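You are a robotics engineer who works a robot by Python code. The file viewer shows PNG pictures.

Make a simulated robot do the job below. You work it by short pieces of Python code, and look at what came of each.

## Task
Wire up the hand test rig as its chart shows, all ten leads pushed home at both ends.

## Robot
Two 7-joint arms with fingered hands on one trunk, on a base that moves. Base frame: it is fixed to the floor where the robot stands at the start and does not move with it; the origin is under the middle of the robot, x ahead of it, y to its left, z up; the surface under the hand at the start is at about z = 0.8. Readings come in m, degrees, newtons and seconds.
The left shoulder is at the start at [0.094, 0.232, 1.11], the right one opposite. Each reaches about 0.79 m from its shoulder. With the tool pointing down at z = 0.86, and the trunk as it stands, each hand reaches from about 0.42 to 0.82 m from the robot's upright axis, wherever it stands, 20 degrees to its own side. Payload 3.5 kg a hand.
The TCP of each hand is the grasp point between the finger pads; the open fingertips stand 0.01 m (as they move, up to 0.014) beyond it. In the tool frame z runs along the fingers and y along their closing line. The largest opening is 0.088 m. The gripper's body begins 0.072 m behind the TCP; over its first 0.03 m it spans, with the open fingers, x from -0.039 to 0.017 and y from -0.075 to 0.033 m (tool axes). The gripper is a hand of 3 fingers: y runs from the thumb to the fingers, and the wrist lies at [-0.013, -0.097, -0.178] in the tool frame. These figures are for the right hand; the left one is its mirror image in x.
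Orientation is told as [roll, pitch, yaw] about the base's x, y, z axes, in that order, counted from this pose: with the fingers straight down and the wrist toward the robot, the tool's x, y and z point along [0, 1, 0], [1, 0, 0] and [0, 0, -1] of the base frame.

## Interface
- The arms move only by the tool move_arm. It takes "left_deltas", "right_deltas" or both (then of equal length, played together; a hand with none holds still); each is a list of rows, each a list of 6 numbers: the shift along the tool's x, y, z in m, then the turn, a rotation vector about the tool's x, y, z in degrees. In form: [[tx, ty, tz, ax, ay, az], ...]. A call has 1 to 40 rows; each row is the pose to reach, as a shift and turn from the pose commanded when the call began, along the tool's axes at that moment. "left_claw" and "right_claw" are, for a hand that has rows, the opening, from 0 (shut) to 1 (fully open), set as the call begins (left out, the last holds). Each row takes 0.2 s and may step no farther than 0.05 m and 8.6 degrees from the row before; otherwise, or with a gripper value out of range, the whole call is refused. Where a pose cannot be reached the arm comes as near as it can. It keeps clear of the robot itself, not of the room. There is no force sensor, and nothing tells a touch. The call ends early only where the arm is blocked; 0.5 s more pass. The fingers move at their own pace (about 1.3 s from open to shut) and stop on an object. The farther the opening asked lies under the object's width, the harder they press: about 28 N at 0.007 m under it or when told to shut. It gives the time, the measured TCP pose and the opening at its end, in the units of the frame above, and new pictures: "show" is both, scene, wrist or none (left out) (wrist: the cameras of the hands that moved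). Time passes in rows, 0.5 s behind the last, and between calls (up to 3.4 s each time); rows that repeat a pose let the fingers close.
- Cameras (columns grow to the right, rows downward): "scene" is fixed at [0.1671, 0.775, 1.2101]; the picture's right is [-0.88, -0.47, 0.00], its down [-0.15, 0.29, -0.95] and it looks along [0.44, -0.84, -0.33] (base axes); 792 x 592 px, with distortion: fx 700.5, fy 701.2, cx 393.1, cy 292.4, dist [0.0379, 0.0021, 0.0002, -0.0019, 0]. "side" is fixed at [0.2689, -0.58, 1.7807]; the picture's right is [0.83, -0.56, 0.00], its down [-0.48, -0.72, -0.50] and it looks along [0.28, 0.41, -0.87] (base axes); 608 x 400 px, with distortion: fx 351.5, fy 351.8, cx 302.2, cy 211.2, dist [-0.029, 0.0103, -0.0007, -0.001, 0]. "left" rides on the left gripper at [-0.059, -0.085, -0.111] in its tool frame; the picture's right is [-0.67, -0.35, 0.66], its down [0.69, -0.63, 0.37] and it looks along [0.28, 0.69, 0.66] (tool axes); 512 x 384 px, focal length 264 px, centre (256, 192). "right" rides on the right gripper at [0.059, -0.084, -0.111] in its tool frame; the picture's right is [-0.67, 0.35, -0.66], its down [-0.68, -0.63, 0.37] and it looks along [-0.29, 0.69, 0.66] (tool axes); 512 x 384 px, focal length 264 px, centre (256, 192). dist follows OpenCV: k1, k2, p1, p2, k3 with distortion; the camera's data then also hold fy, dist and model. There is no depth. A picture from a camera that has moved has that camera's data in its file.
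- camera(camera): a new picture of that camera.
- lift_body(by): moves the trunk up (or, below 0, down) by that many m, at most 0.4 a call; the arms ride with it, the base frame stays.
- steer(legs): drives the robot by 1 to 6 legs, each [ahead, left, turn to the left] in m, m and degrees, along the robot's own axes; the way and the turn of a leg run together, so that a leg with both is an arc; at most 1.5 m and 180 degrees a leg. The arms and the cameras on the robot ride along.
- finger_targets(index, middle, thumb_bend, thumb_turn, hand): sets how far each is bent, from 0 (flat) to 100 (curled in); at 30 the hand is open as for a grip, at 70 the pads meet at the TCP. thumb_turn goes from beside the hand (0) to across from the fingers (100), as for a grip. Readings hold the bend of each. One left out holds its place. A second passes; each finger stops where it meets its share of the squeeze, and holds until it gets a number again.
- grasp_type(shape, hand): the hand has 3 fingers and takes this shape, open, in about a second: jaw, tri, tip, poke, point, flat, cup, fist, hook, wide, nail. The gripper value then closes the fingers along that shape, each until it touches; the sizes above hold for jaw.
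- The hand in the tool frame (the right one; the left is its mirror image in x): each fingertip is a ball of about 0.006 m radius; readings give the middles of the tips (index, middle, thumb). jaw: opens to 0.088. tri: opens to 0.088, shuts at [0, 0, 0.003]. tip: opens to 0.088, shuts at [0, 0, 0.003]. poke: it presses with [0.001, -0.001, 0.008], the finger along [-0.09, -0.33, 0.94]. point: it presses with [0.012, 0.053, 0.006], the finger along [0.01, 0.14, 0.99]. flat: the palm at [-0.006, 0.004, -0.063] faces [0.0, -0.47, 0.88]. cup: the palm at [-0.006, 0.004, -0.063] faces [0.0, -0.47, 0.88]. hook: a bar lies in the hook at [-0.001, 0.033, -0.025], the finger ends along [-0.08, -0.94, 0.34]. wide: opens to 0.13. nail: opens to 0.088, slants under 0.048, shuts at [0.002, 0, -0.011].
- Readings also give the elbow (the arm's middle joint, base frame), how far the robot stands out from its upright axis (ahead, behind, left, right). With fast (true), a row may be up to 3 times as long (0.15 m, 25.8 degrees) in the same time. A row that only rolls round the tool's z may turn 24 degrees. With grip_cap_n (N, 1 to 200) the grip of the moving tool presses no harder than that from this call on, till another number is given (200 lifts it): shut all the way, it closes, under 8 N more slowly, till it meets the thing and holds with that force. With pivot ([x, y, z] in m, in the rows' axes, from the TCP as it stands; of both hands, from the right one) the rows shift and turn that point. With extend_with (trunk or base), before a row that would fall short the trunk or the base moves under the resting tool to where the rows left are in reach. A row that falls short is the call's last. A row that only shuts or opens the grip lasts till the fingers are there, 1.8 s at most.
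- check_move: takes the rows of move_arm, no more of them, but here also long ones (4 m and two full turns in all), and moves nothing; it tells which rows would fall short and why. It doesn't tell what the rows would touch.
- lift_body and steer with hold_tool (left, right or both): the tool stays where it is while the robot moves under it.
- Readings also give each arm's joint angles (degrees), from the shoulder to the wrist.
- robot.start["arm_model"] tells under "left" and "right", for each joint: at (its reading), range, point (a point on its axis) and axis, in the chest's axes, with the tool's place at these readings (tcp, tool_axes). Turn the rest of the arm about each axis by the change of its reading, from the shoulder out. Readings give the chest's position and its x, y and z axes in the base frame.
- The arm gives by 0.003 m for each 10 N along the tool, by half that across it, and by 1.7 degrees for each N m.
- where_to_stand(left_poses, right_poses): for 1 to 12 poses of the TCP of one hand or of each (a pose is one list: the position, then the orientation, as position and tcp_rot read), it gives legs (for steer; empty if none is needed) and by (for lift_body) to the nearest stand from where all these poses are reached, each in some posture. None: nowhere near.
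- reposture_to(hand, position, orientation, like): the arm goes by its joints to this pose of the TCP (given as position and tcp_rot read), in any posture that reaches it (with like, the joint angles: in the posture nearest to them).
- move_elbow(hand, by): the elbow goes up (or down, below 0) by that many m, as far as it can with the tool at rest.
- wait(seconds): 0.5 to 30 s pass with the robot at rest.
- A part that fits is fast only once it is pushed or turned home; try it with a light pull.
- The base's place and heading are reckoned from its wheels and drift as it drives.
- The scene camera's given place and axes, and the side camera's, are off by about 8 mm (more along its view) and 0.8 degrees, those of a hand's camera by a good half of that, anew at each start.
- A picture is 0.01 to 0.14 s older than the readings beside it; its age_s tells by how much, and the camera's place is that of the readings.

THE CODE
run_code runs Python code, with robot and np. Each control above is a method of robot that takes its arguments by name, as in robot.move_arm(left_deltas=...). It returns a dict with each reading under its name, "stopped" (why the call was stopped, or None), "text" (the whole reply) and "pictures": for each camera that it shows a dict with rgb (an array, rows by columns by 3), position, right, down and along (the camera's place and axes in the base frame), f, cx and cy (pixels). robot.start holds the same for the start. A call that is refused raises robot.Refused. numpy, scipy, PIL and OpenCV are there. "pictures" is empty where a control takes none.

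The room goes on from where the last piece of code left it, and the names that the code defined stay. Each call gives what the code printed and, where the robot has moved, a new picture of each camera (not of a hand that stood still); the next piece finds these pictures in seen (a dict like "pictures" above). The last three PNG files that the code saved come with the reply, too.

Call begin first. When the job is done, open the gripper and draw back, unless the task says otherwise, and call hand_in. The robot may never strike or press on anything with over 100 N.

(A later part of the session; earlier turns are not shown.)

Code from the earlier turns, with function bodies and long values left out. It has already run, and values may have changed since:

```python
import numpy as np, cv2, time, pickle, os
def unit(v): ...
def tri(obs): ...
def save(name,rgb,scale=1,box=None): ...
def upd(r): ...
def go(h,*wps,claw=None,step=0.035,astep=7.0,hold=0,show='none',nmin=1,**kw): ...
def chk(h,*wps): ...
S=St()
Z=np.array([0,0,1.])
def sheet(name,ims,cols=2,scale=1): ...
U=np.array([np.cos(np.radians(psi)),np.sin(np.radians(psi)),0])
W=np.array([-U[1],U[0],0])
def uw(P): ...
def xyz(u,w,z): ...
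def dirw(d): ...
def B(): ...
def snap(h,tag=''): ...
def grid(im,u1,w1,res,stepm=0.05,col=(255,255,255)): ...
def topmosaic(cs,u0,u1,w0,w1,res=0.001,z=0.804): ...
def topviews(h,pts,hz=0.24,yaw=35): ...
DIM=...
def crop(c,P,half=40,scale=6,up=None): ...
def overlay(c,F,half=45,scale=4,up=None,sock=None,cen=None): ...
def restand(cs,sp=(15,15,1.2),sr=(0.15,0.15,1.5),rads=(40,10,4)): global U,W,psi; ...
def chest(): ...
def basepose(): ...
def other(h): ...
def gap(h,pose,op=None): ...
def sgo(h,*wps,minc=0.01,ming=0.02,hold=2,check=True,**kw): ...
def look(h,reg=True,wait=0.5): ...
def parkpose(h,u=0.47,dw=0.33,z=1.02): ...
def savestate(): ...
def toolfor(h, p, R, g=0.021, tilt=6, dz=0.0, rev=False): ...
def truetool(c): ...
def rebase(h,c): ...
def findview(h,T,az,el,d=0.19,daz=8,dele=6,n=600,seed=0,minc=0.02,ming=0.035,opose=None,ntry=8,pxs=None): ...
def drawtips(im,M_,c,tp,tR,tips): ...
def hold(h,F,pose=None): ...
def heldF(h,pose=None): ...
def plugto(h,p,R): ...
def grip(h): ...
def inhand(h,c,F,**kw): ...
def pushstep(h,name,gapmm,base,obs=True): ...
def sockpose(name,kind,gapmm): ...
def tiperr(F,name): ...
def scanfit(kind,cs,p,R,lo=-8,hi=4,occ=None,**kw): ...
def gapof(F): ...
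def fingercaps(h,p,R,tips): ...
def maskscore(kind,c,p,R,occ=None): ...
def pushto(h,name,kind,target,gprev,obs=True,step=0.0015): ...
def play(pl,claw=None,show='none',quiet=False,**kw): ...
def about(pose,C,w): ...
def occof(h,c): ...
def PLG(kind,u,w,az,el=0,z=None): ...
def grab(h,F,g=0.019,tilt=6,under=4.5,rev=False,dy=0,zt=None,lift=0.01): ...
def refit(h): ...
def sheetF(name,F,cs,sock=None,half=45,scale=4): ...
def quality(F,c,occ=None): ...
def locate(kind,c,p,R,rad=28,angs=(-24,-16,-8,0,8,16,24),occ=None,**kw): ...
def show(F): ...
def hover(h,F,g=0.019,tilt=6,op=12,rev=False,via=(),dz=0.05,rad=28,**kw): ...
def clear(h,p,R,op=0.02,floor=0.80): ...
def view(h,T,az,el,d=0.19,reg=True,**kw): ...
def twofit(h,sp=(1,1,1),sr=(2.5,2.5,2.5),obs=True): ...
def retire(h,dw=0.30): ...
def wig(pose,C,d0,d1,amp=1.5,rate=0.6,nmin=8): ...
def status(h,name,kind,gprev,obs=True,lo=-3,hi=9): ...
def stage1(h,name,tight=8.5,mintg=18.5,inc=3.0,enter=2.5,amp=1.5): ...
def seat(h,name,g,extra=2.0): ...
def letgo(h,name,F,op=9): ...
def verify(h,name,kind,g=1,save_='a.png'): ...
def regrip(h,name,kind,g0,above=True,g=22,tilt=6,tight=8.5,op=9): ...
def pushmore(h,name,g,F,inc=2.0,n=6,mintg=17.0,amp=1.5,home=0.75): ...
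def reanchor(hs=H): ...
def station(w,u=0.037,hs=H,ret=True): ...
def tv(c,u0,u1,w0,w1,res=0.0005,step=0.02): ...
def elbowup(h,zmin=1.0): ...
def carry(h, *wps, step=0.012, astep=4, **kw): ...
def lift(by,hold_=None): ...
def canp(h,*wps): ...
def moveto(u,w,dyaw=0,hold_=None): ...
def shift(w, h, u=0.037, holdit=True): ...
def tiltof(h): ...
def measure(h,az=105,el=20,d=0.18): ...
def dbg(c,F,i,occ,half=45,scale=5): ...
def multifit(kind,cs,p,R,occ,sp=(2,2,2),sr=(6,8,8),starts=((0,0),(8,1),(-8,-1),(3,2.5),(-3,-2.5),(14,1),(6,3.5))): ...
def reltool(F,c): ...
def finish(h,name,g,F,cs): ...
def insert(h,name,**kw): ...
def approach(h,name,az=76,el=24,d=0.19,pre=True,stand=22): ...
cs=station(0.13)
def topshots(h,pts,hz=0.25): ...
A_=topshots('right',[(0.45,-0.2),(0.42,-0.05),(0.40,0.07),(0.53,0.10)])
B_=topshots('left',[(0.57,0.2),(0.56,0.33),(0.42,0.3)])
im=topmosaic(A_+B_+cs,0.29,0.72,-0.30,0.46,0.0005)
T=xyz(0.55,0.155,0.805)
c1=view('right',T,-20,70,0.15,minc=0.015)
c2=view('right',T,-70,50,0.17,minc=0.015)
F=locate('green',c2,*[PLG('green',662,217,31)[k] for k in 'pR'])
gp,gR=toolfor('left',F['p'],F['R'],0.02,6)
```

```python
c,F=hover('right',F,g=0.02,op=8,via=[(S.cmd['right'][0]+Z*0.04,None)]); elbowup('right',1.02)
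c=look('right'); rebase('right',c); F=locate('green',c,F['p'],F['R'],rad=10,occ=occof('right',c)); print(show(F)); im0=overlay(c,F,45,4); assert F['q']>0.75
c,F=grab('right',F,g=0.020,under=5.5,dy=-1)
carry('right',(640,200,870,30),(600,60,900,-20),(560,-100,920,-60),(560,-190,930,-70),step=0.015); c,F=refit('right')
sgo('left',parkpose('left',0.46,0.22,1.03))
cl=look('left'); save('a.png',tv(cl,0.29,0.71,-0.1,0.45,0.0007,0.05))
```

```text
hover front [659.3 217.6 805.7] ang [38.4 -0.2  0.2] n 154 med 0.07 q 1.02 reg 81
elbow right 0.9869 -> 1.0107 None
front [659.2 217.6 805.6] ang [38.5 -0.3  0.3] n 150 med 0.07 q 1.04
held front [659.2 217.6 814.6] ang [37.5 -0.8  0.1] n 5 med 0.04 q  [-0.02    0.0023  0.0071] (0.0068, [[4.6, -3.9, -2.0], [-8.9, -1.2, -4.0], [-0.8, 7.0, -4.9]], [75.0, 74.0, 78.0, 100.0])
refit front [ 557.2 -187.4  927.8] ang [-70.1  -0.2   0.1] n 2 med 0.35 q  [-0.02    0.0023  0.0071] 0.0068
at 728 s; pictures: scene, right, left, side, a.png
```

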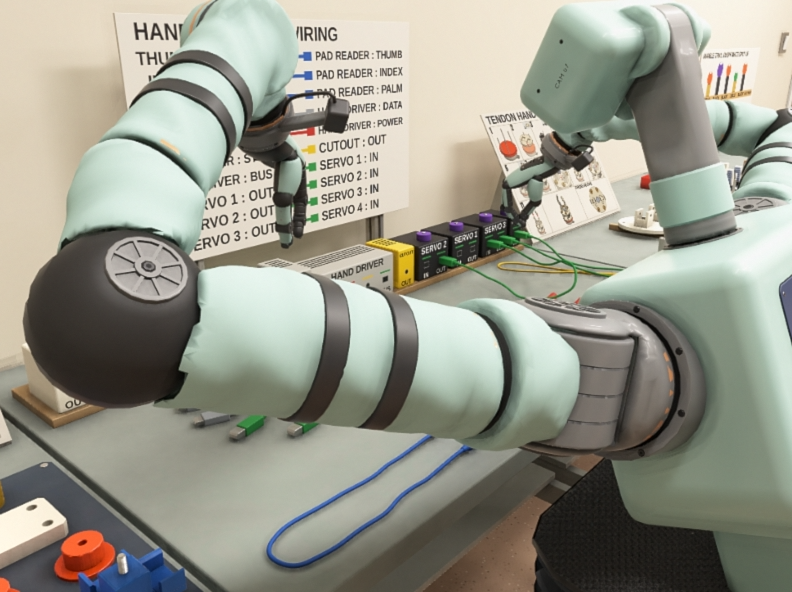

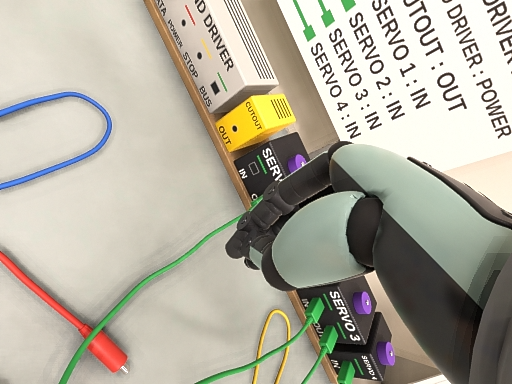

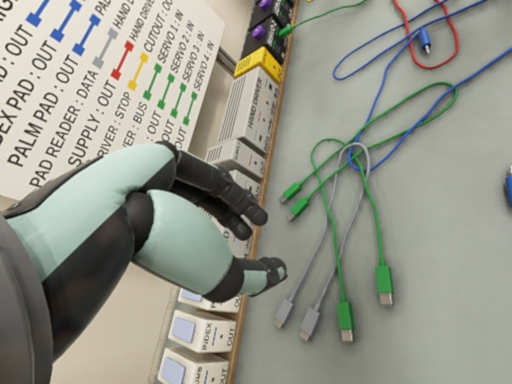

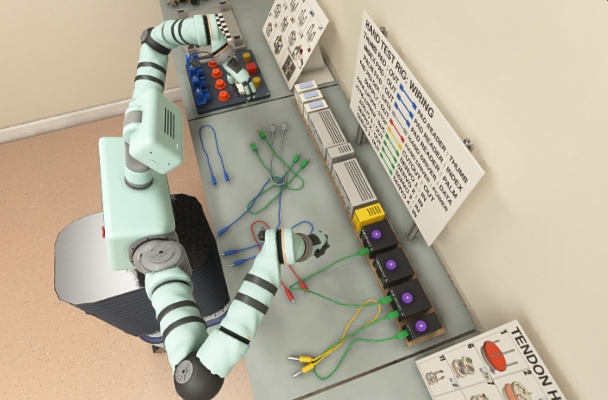

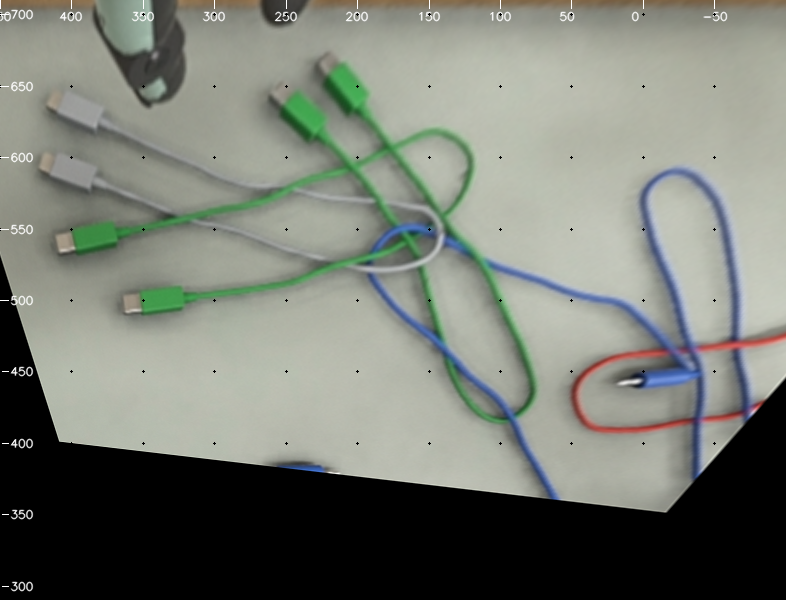

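```python
go('right',(S.cmd['right'][0]+Z*0.04,None),claw=0.7,hold=8); print(grip('right'))
if S.r['right_gripper_width']<0.05:
    upd(robot.finger_targets(index=45,middle=45,thumb_bend=85,hand='right')); print(grip('right'))
    upd(robot.grasp_type(shape='jaw',hand='right')); print(grip('right'))
go('right',(None,None),claw=0.27,hold=4); print(grip('right'))
```

```text
(0.0598, [[5.4, 36.3, 3.9], [-9.5, 36.6, 3.3], [0.6, -36.7, 2.0]], [42.0, 42.0, 44.0, 99.0])
(0.0226, [[5.0, 17.4, 3.5], [-8.1, 17.4, 3.2], [0.4, -19.1, 2.4]], [59.0, 59.0, 61.0, 100.0])
at 732 s; pictures: scene, right, side
```

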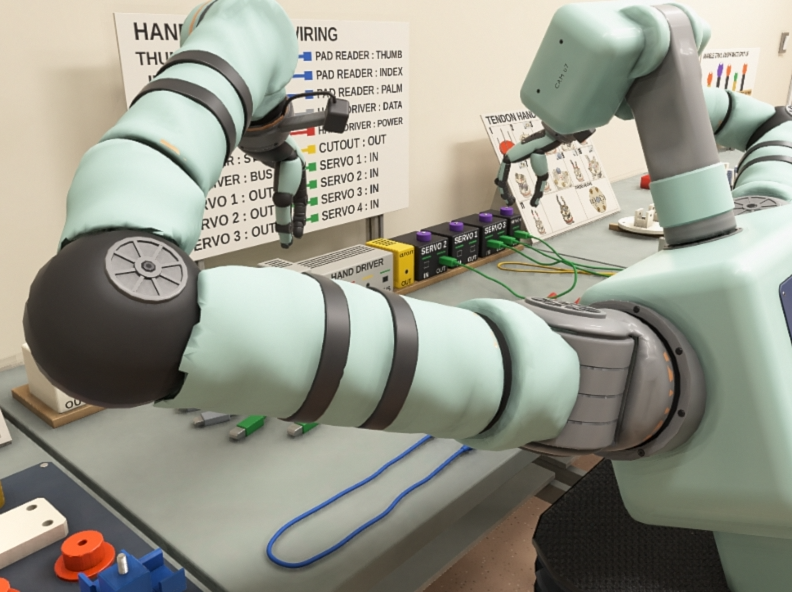

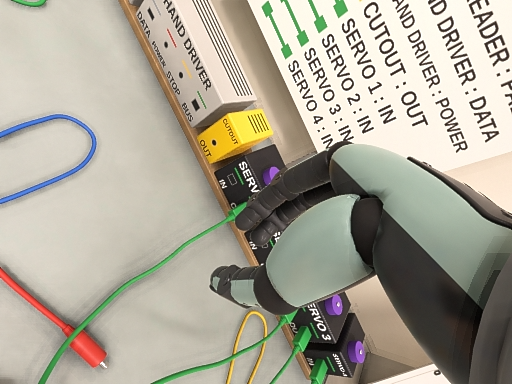

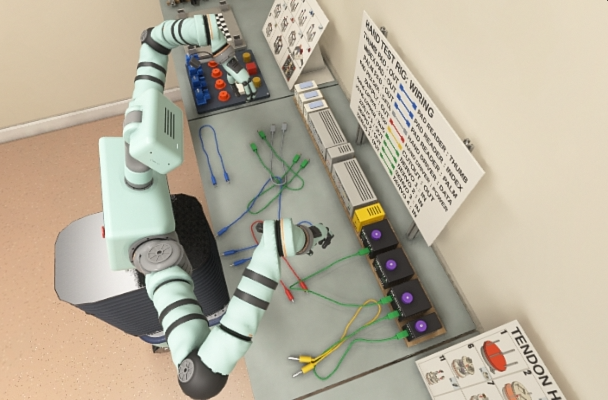

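```python
lib29 = r'''
def hover(h,F,g=0.020,tilt=6,op=12,rev=False,via=(),dz=0.05,rad=28,**kw):
    kind=F['kind']; gp,gR=toolfor(h,F['p'],F['R'],g,tilt,rev=rev); gp[2]=max(0.8103,gp[2]); want=DIM[kind][1]+op
    sgo(h,*via,(gp+Z*dz,gR),claw=want/88,hold=1)
    if abs(S.r[h+'_gripper_width']*1000-want)>4: raise RuntimeError('opening %s'%(grip(h),))
    elbowup(h,1.0)
    c=look(h); rebase(h,c); F2=locate(kind,c,F['p'],F['R'],rad,occ=occof(h,c),**kw); print('hover',show(F2),'reg',c['reg']['n']); return c,F2
_grab0=globals().get('_grab0',grab)
def grab(h,F,g=0.020,under=5.5,**kw):
    c,Fb=_grab0(h,F,g=g,under=under,**kw)
    if Fb['n']<30: raise RuntimeError('plug not seen in the grip')
    return c,Fb
def refit(h):
    c=look(h); rebase(h,c); F=inhand(h,c,heldF(h),rngs=(6,5,4,3,2.5,2.5)); print('refit',show(F),S.r[h+'_gripper_width'])
    if F['n']<25: raise RuntimeError('plug not seen in the grip')
    hold(h,F); print('   inhand',S.held[h]['p'].round(4),'tilt %.1f'%tiltof(h)); return c,F
'''
open('lib29.py','w').write(lib29); exec(lib29)
sgo('left',parkpose('left',0.46,0.36,1.03))
c,F=hover('right',PLG('green',659.2,217.6,38.5),op=8,rad=12); assert F['q']>0.75
c,F=grab('right',F,dy=-1)
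carry('right',(640,200,870,30),(600,60,900,-20),(560,-100,920,-60),(560,-190,930,-70),step=0.015); c,F=refit('right')
sgo('left',parkpose('left',0.46,0.22,1.03))
cl=look('left'); save('a.png',tv(cl,0.33,0.71,-0.1,0.45,0.0007,0.05))
```

```text
elbow right 0.9874 -> 1.0112 None
hover front [659.1 217.6 805.7] ang [38.3 -0.   0.1] n 116 med 0.09 q 1.02 reg 101
held front [660.4 216.9 813.6] ang [39.9 -2.  -2.5] n 74 med 0.08 q  [-0.0206  0.0016  0.008 ] (0.0128, [[6.5, 10.6, 3.1], [-8.5, 11.6, 3.1], [-0.3, -10.9, 2.0]], [66.0, 65.0, 65.0, 100.0])
refit front [ 557.6 -188.9  926.9] ang [-72.9   1.2  -0.1] n 71 med 0.12 q  0.0119
   inhand [-0.0214  0.001   0.0083] tilt 6.1
at 755 s; pictures: scene, right, side, a.png
```

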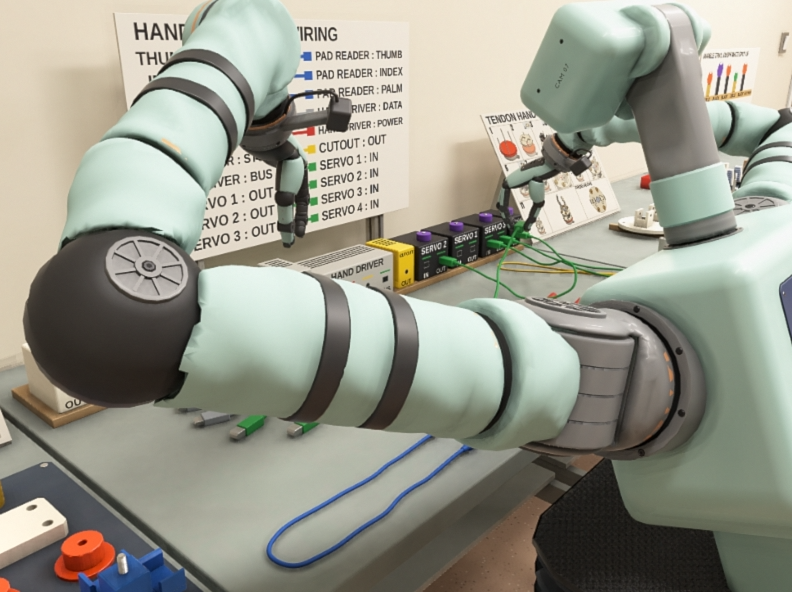

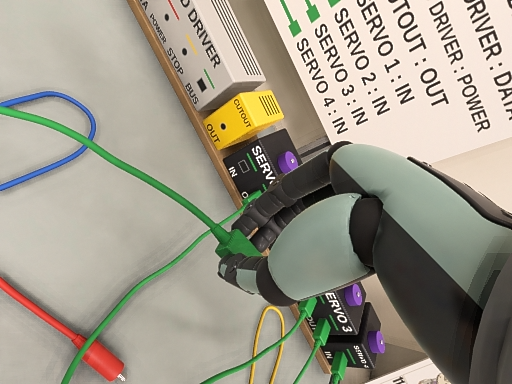

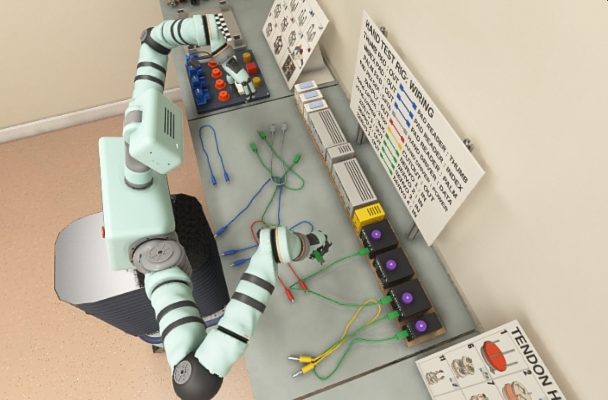

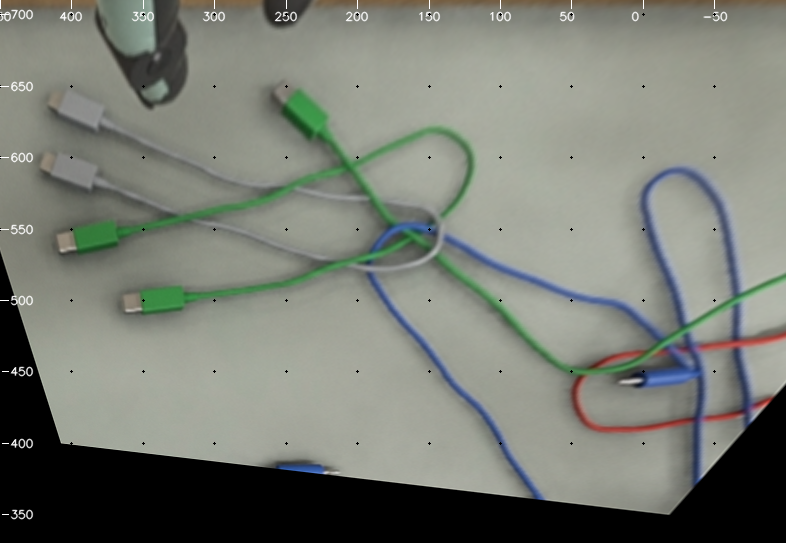

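```python
lift(0.10,'both')
carry('right',(560,-130,1060,-60,20),(565,0,1170,-30,45),(570,110,1230,-10,65),step=0.015)
carry('right',(560,120,1320,-10,65),step=0.008)
def coreview(P,half=110,scale=3):
    cl=look('left'); return crop(cl,P,half,scale,U)[0]
i1=coreview(xyz(0.54,0.17,0.83))
carry('right',(555,120,1380,-10,65),step=0.008); i2=coreview(xyz(0.54,0.17,0.83)); print(grip('right'))
sheet('a.png',[i1,i2],2)
```

```text
trunk [-0.174, 0.281] [[0.497, 0.349, 1.03], [0.551, -0.17, 0.933]]
(0.0114, [[4.7, 12.5, 3.1], [-8.5, 12.3, 3.1], [-0.5, -12.2, 2.4]], [65.0, 65.0, 65.0, 100.0])
at 772 s; pictures: scene, right, side, a.png
```

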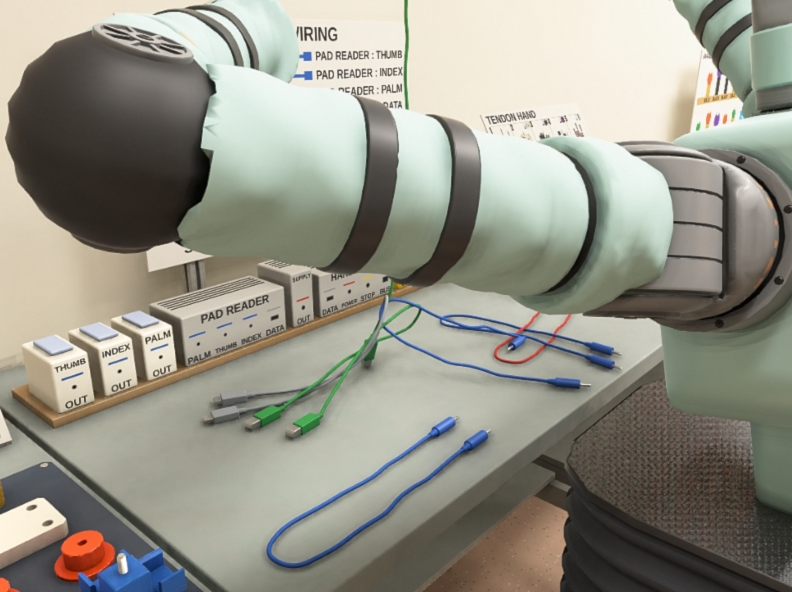

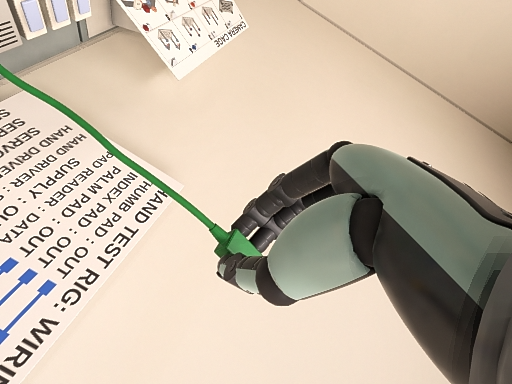

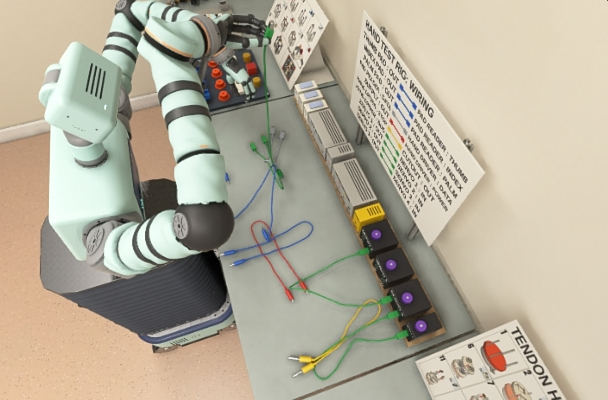

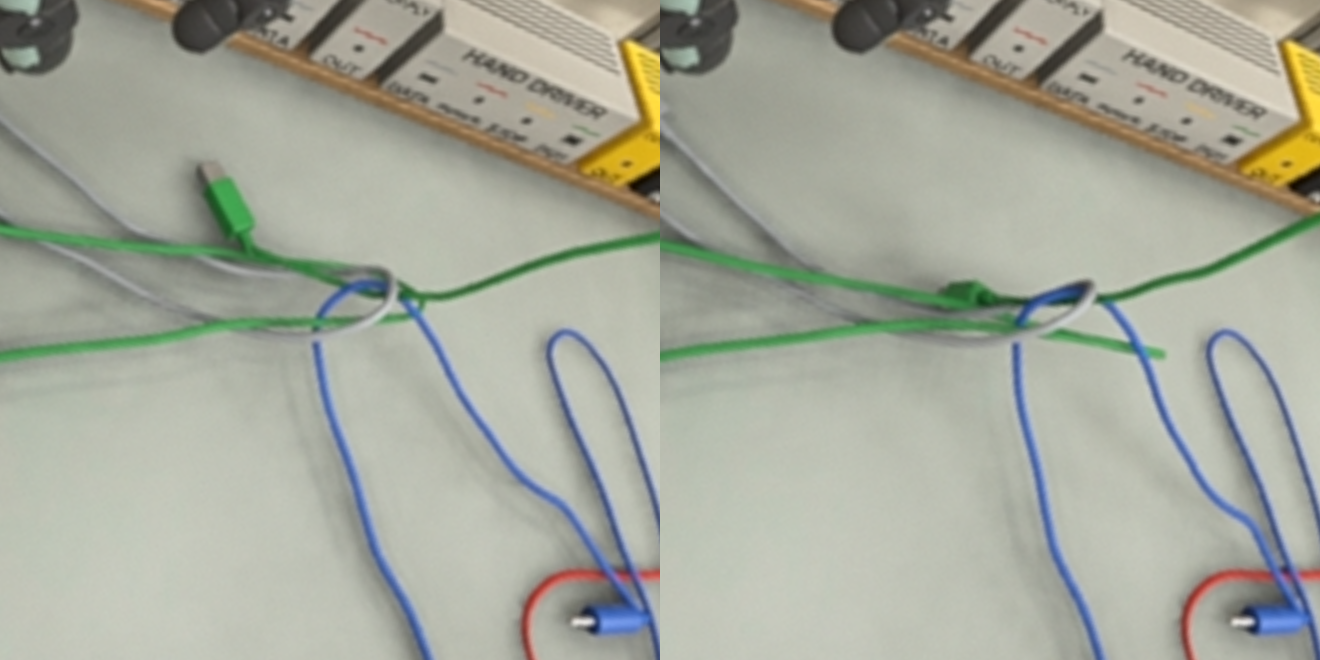

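```python
def jiggle(h,amp=0.015,n=8,rise=0.0,dirv=None):
    p,R=S.cmd[h]; d=Z if dirv is None else dirv
    ps=[(p+Z*rise*(i+1)/(2*n)+d*amp*(1 if i%2==0 else -1),R) for i in range(2*n)]+[(p+Z*rise,R)]*2
    return play({h:ps})
jiggle('right',0.018,6,0.03); i1=coreview(xyz(0.54,0.17,0.86))
jiggle('right',0.018,6,0.03); i2=coreview(xyz(0.54,0.17,0.86)); print(grip('right'),uw(S.cmd['right'][0]))
sheet('a.png',[i1,i2],2)
```

```text
(0.0101, [[5.0, 12.4, 4.8], [-9.2, 12.4, 2.3], [-0.2, -12.3, 3.5]], [64.0, 65.0, 66.0, 100.0]) [0.5402 0.1209 1.4224]
at 782 s; pictures: scene, right, side, a.png
```

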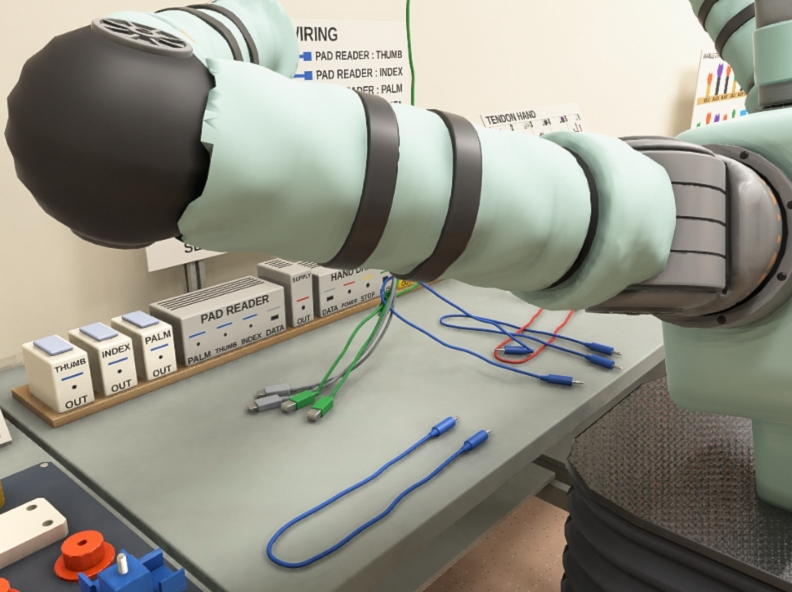

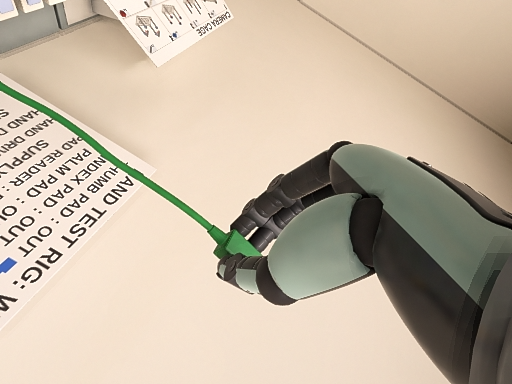

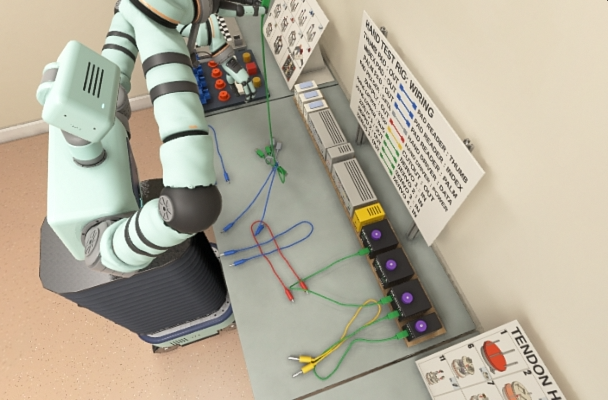

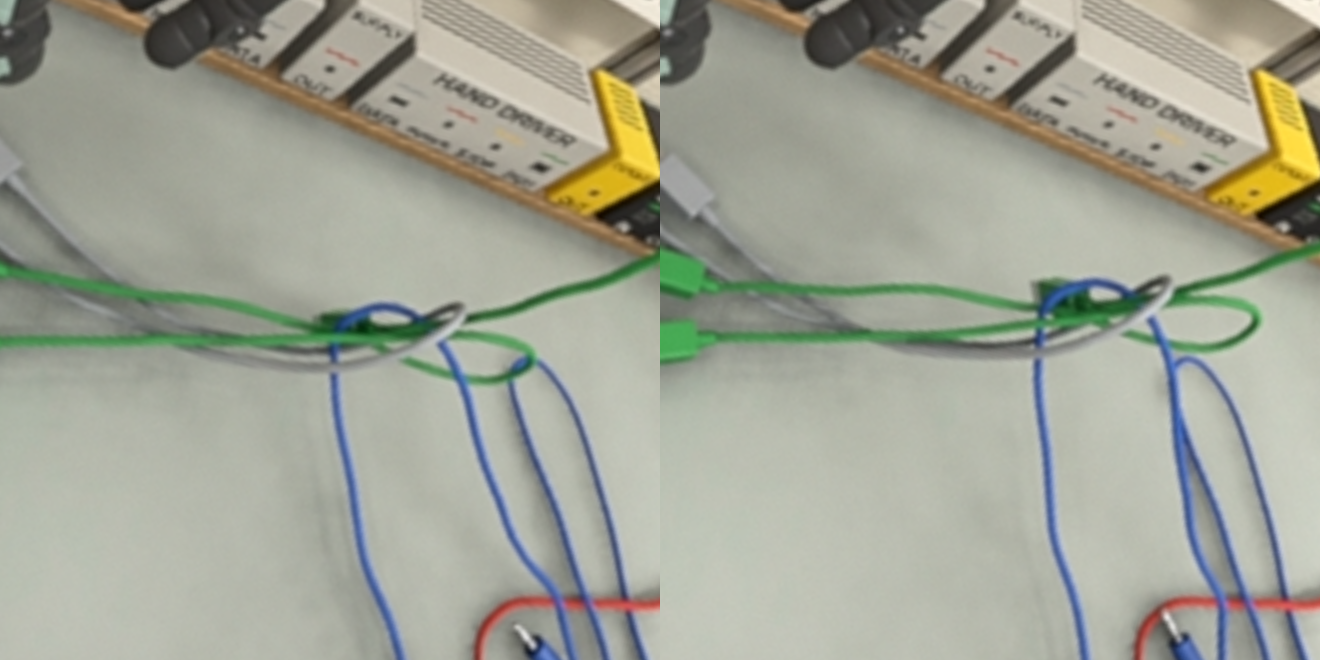

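```python
cs_=snap('scene'); cd=snap('side'); P,e=tri([(cs_,(388,290)),(cd,(274,160))]); print(uw(P),e)
T=xyz(0.535,0.13,0.91)
def viewfar(h,T,az,el,d):
    wps=findview(h,T,az,el,d,daz=6,dele=5,n=1200); p=wps[-1][0]; print(uw(p),np.linalg.norm(p-T)); go(h,*wps,hold=1); return look(h)
c1=viewfar('left',T,25,12,0.21); c2=viewfar('left',T,100,22,0.23)
sheet('a.png',[crop(c,T,80,4.5,Z)[0] for c in (c1,c2)],2)
```

```text
[0.5443 0.1687 0.9209] [0.1, 0.0]
[0.4919 0.2248 0.8715] 0.11104651618720832
[0.6202 0.2291 0.8907] 0.13209071834440966
at 788 s; pictures: scene, left, side, a.png
```

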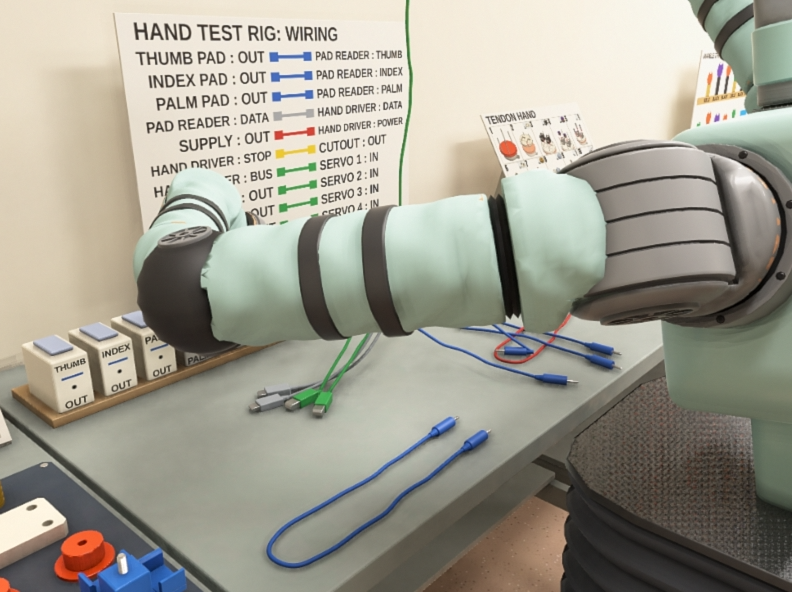

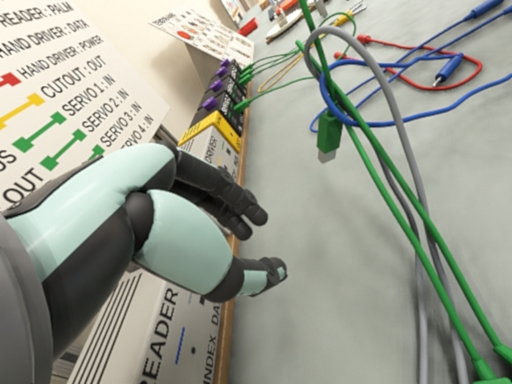

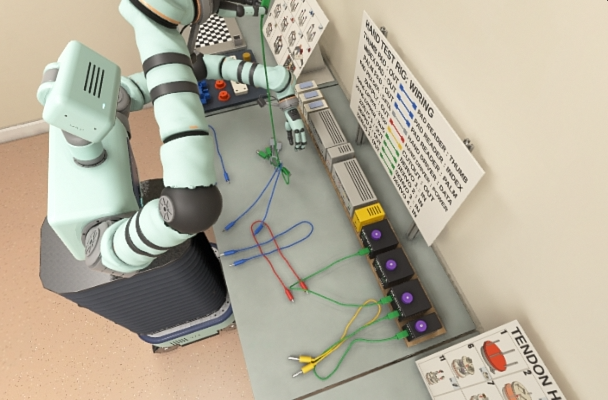

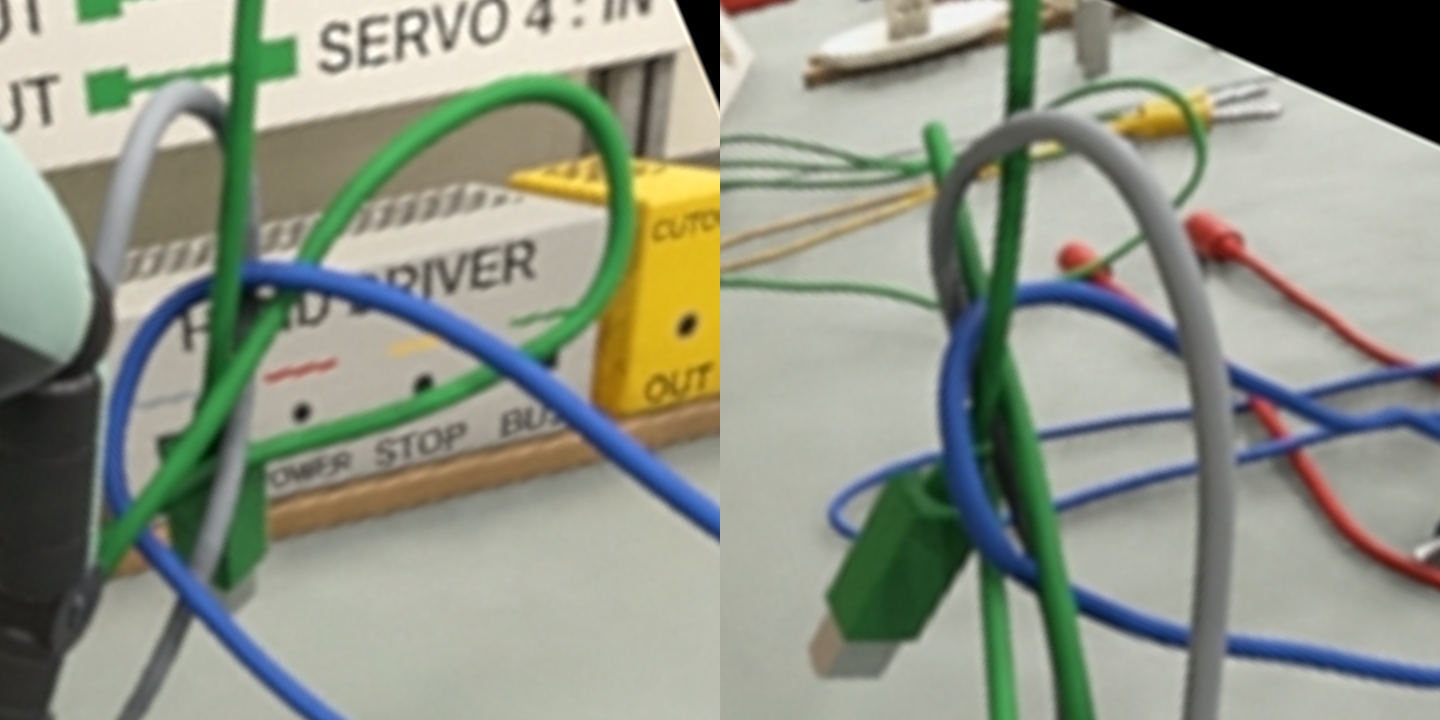

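```python
retire('left',0.27); p0,R0_=S.cmd['right']; ims=[]
def sceneview(P,half=90,scale=2.5): return crop(snap('scene'),P,half,scale)[0]
for d,dv in (((0.10,0.0,-0.01),U),((0.06,0.08,-0.0),W)):
    sgo('right',(p0+dirw(d),None),step=0.012); jiggle('right',0.022,5,0,unit(dv+Z)); upd(robot.wait(seconds=1)); ims.append(coreview(xyz(0.56,0.17,0.88),100,3))
print(grip('right')); sheet('a.png',ims,2)
```

```text
(0.0104, [[5.4, 12.7, 2.8], [-10.0, 11.7, 2.6], [-0.4, -10.5, 1.7]], [65.0, 65.0, 66.0, 100.0])
at 805 s; pictures: scene, right, left, side, a.png
```

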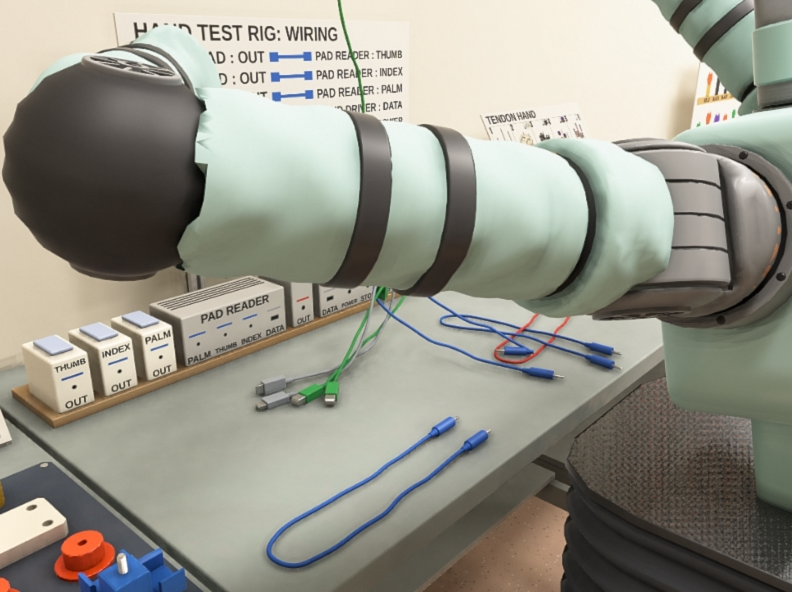

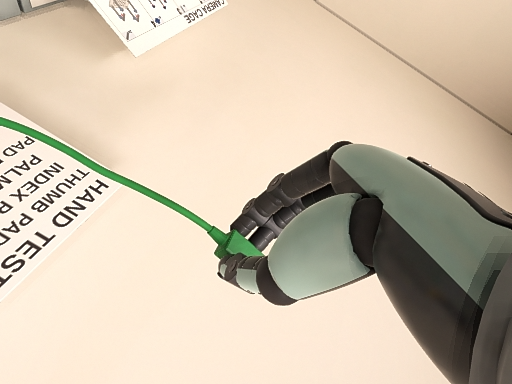

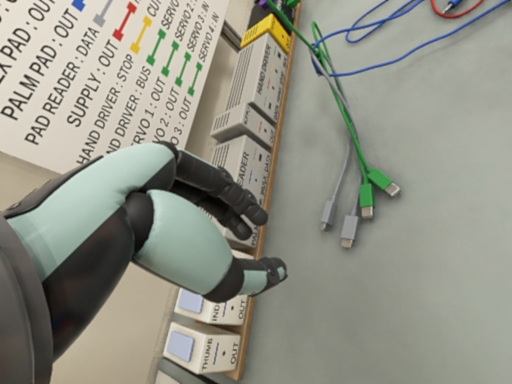

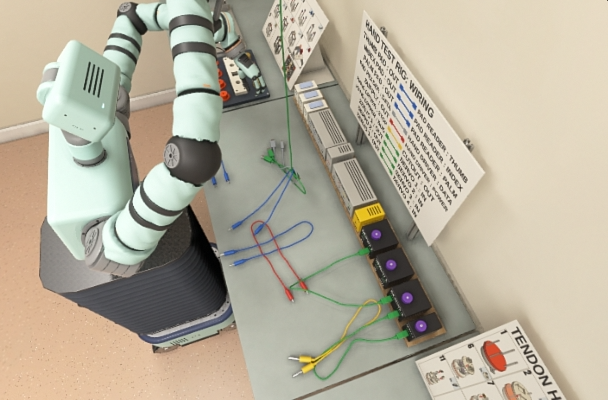

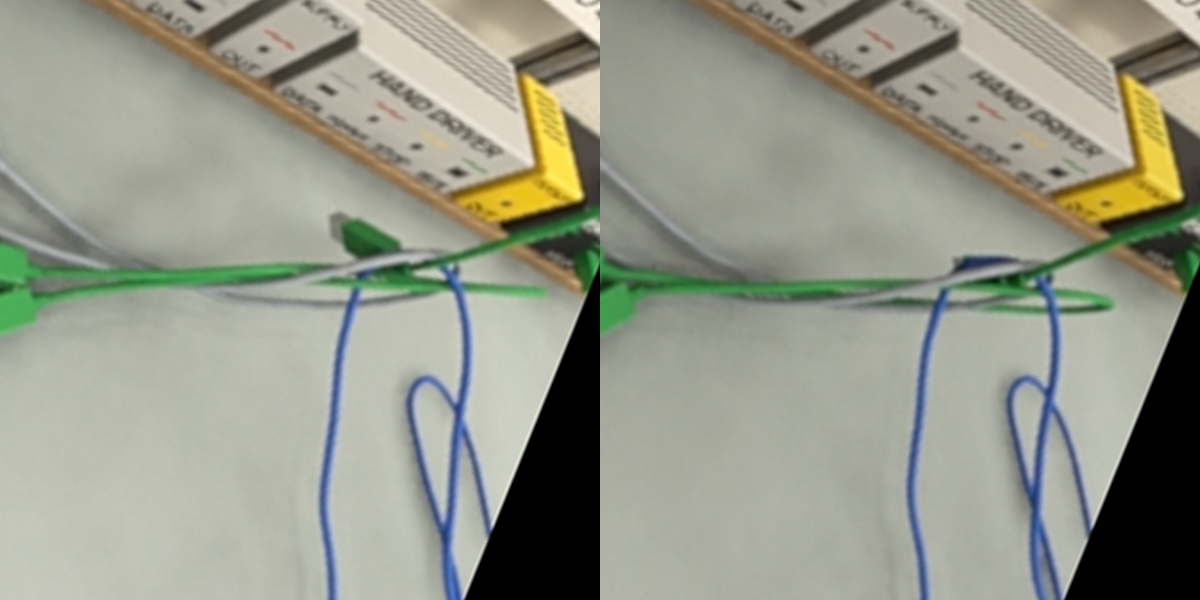

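```python
cl=S.pics[-1]
c1=view('left',xyz(0.555,0.30,0.805),70,62,0.17,minc=0.02); 
sheet('a.png',[tv(cl,0.48,0.64,0.2,0.38,0.0003),tv(c1,0.48,0.64,0.2,0.38,0.0003)],2)
```

```text
at 808 s; pictures: scene, left, side, a.png
```

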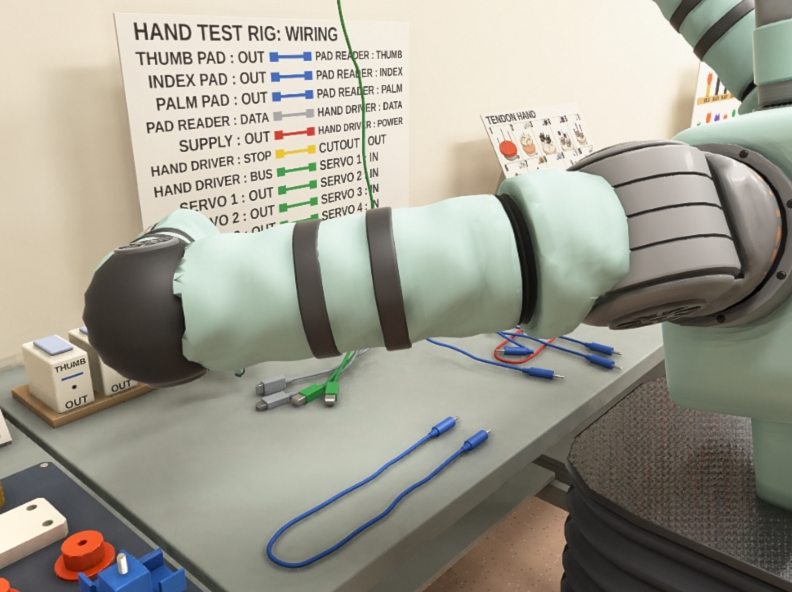

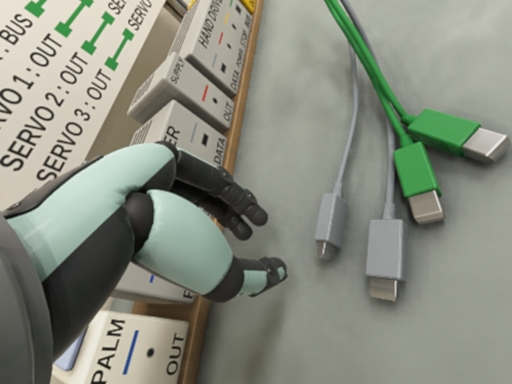

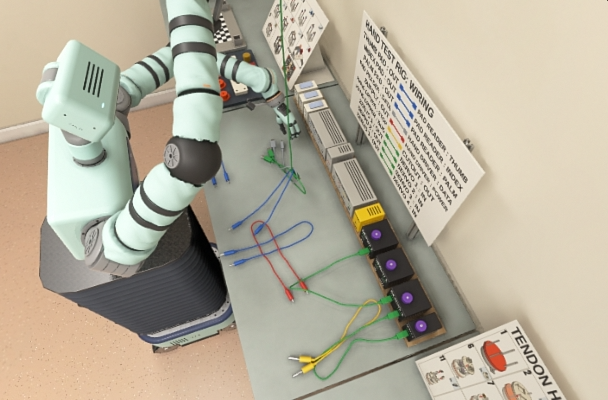

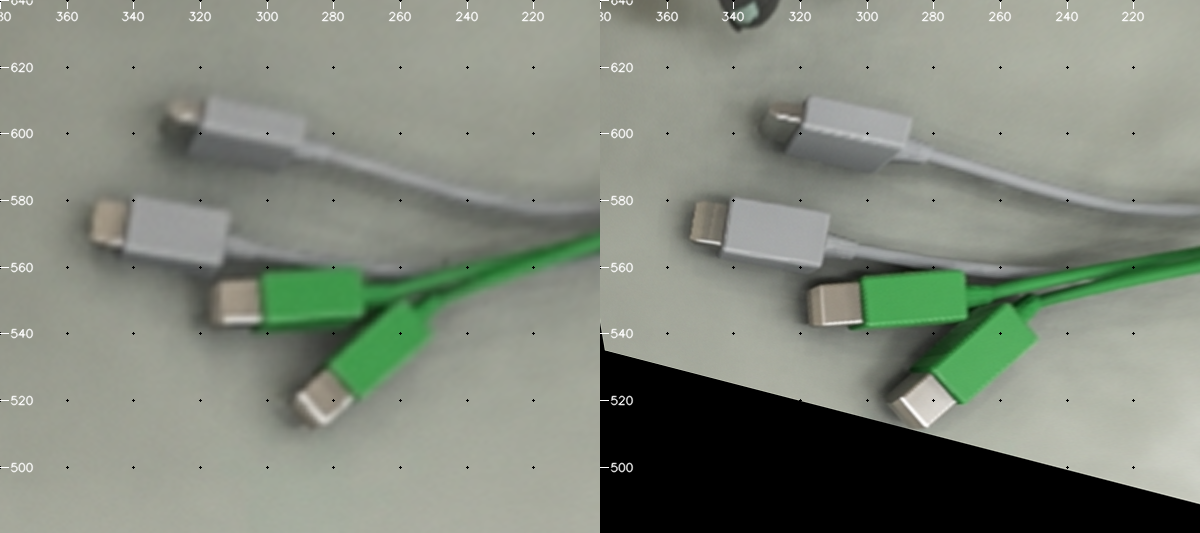

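```python
retire('left',0.33); print(uw(heldF('right')['p']))
carry('right',(625,110,1410,-10,65),(635,50,1330,-15,60),(640,-50,1220,-25,45),(635,-150,1080,-40,25),step=0.012)
moveto(0.037,-0.02,hold_='right')
carry('right',(620,-240,950,-50,0),step=0.012)
lift(-0.10,'both'); refit('right')
cl=look('left'); save('a.png',tv(cl,0.31,0.71,-0.15,0.40,0.0006,0.05))
```

```text
[0.615 0.2   1.44 ]
base [ 0.039 -0.016  0.28 ]
trunk [-0.077, 0.377] [[0.537, 0.308, 1.001], [0.605, -0.225, 0.958]]
refit front [ 617.9 -239.1  952.4] ang [-50.    5.8   0.4] n 74 med 0.11 q  0.0103
   inhand [-0.0214  0.0011  0.0073] tilt 0.6
at 832 s; pictures: scene, right, left, side, a.png
```

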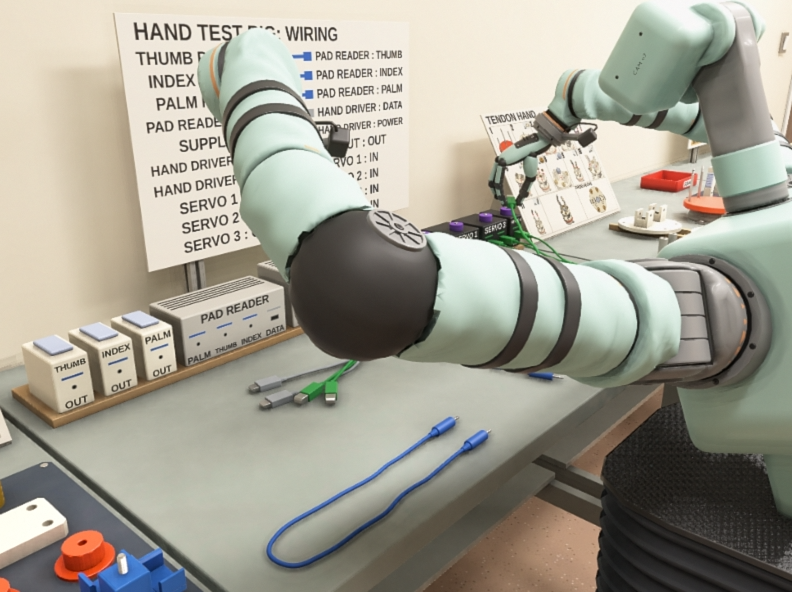

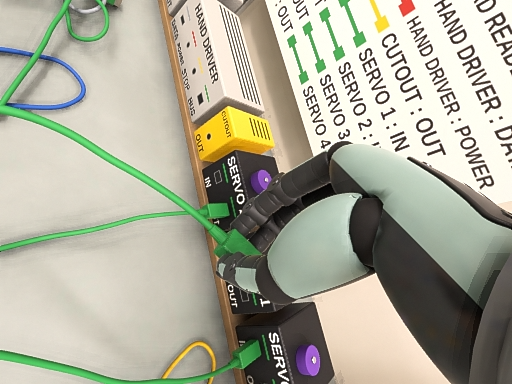

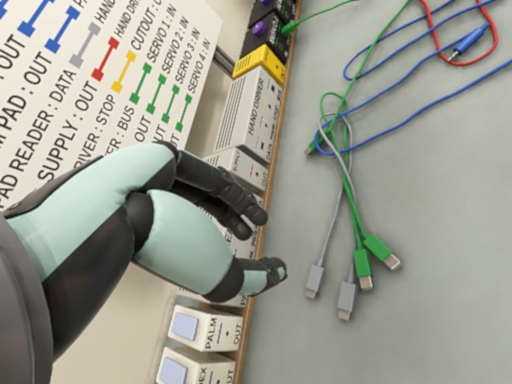

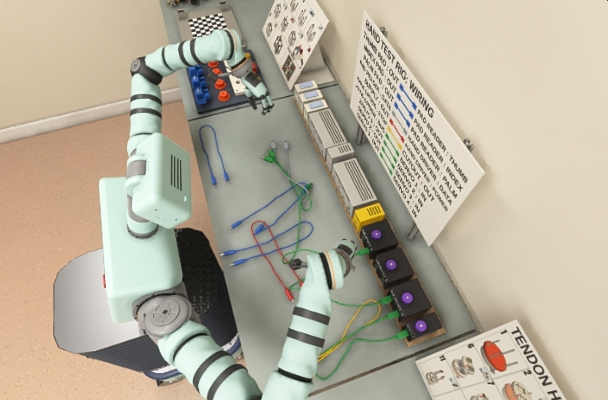

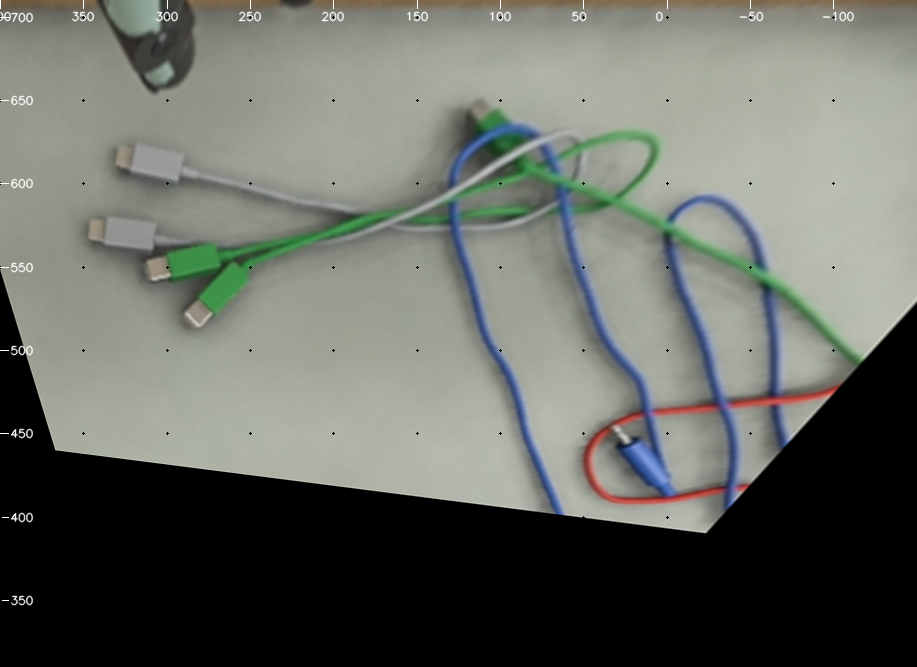

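```python
restand([look('left',False)])
T=xyz(0.605,0.085,0.808); c1=view('left',T,30,70,0.15,minc=0.02); c2=view('left',T,10,35,0.17,minc=0.02)
sheet('a.png',[tv(c1,0.54,0.68,-0.01,0.19,0.00028),crop(c2,T,70,5,Z)[0][100:600]],2)
```

```text
restand {'n': 47, 'med': 0.1, 'dx': array([-0.73,  1.69,  0.55,  0.05, -0.05,  0.06]), 'sd': array([0.66, 1.22, 0.61, 0.11, 0.12, 0.14])}
at 838 s; pictures: scene, left, side, a.png
```

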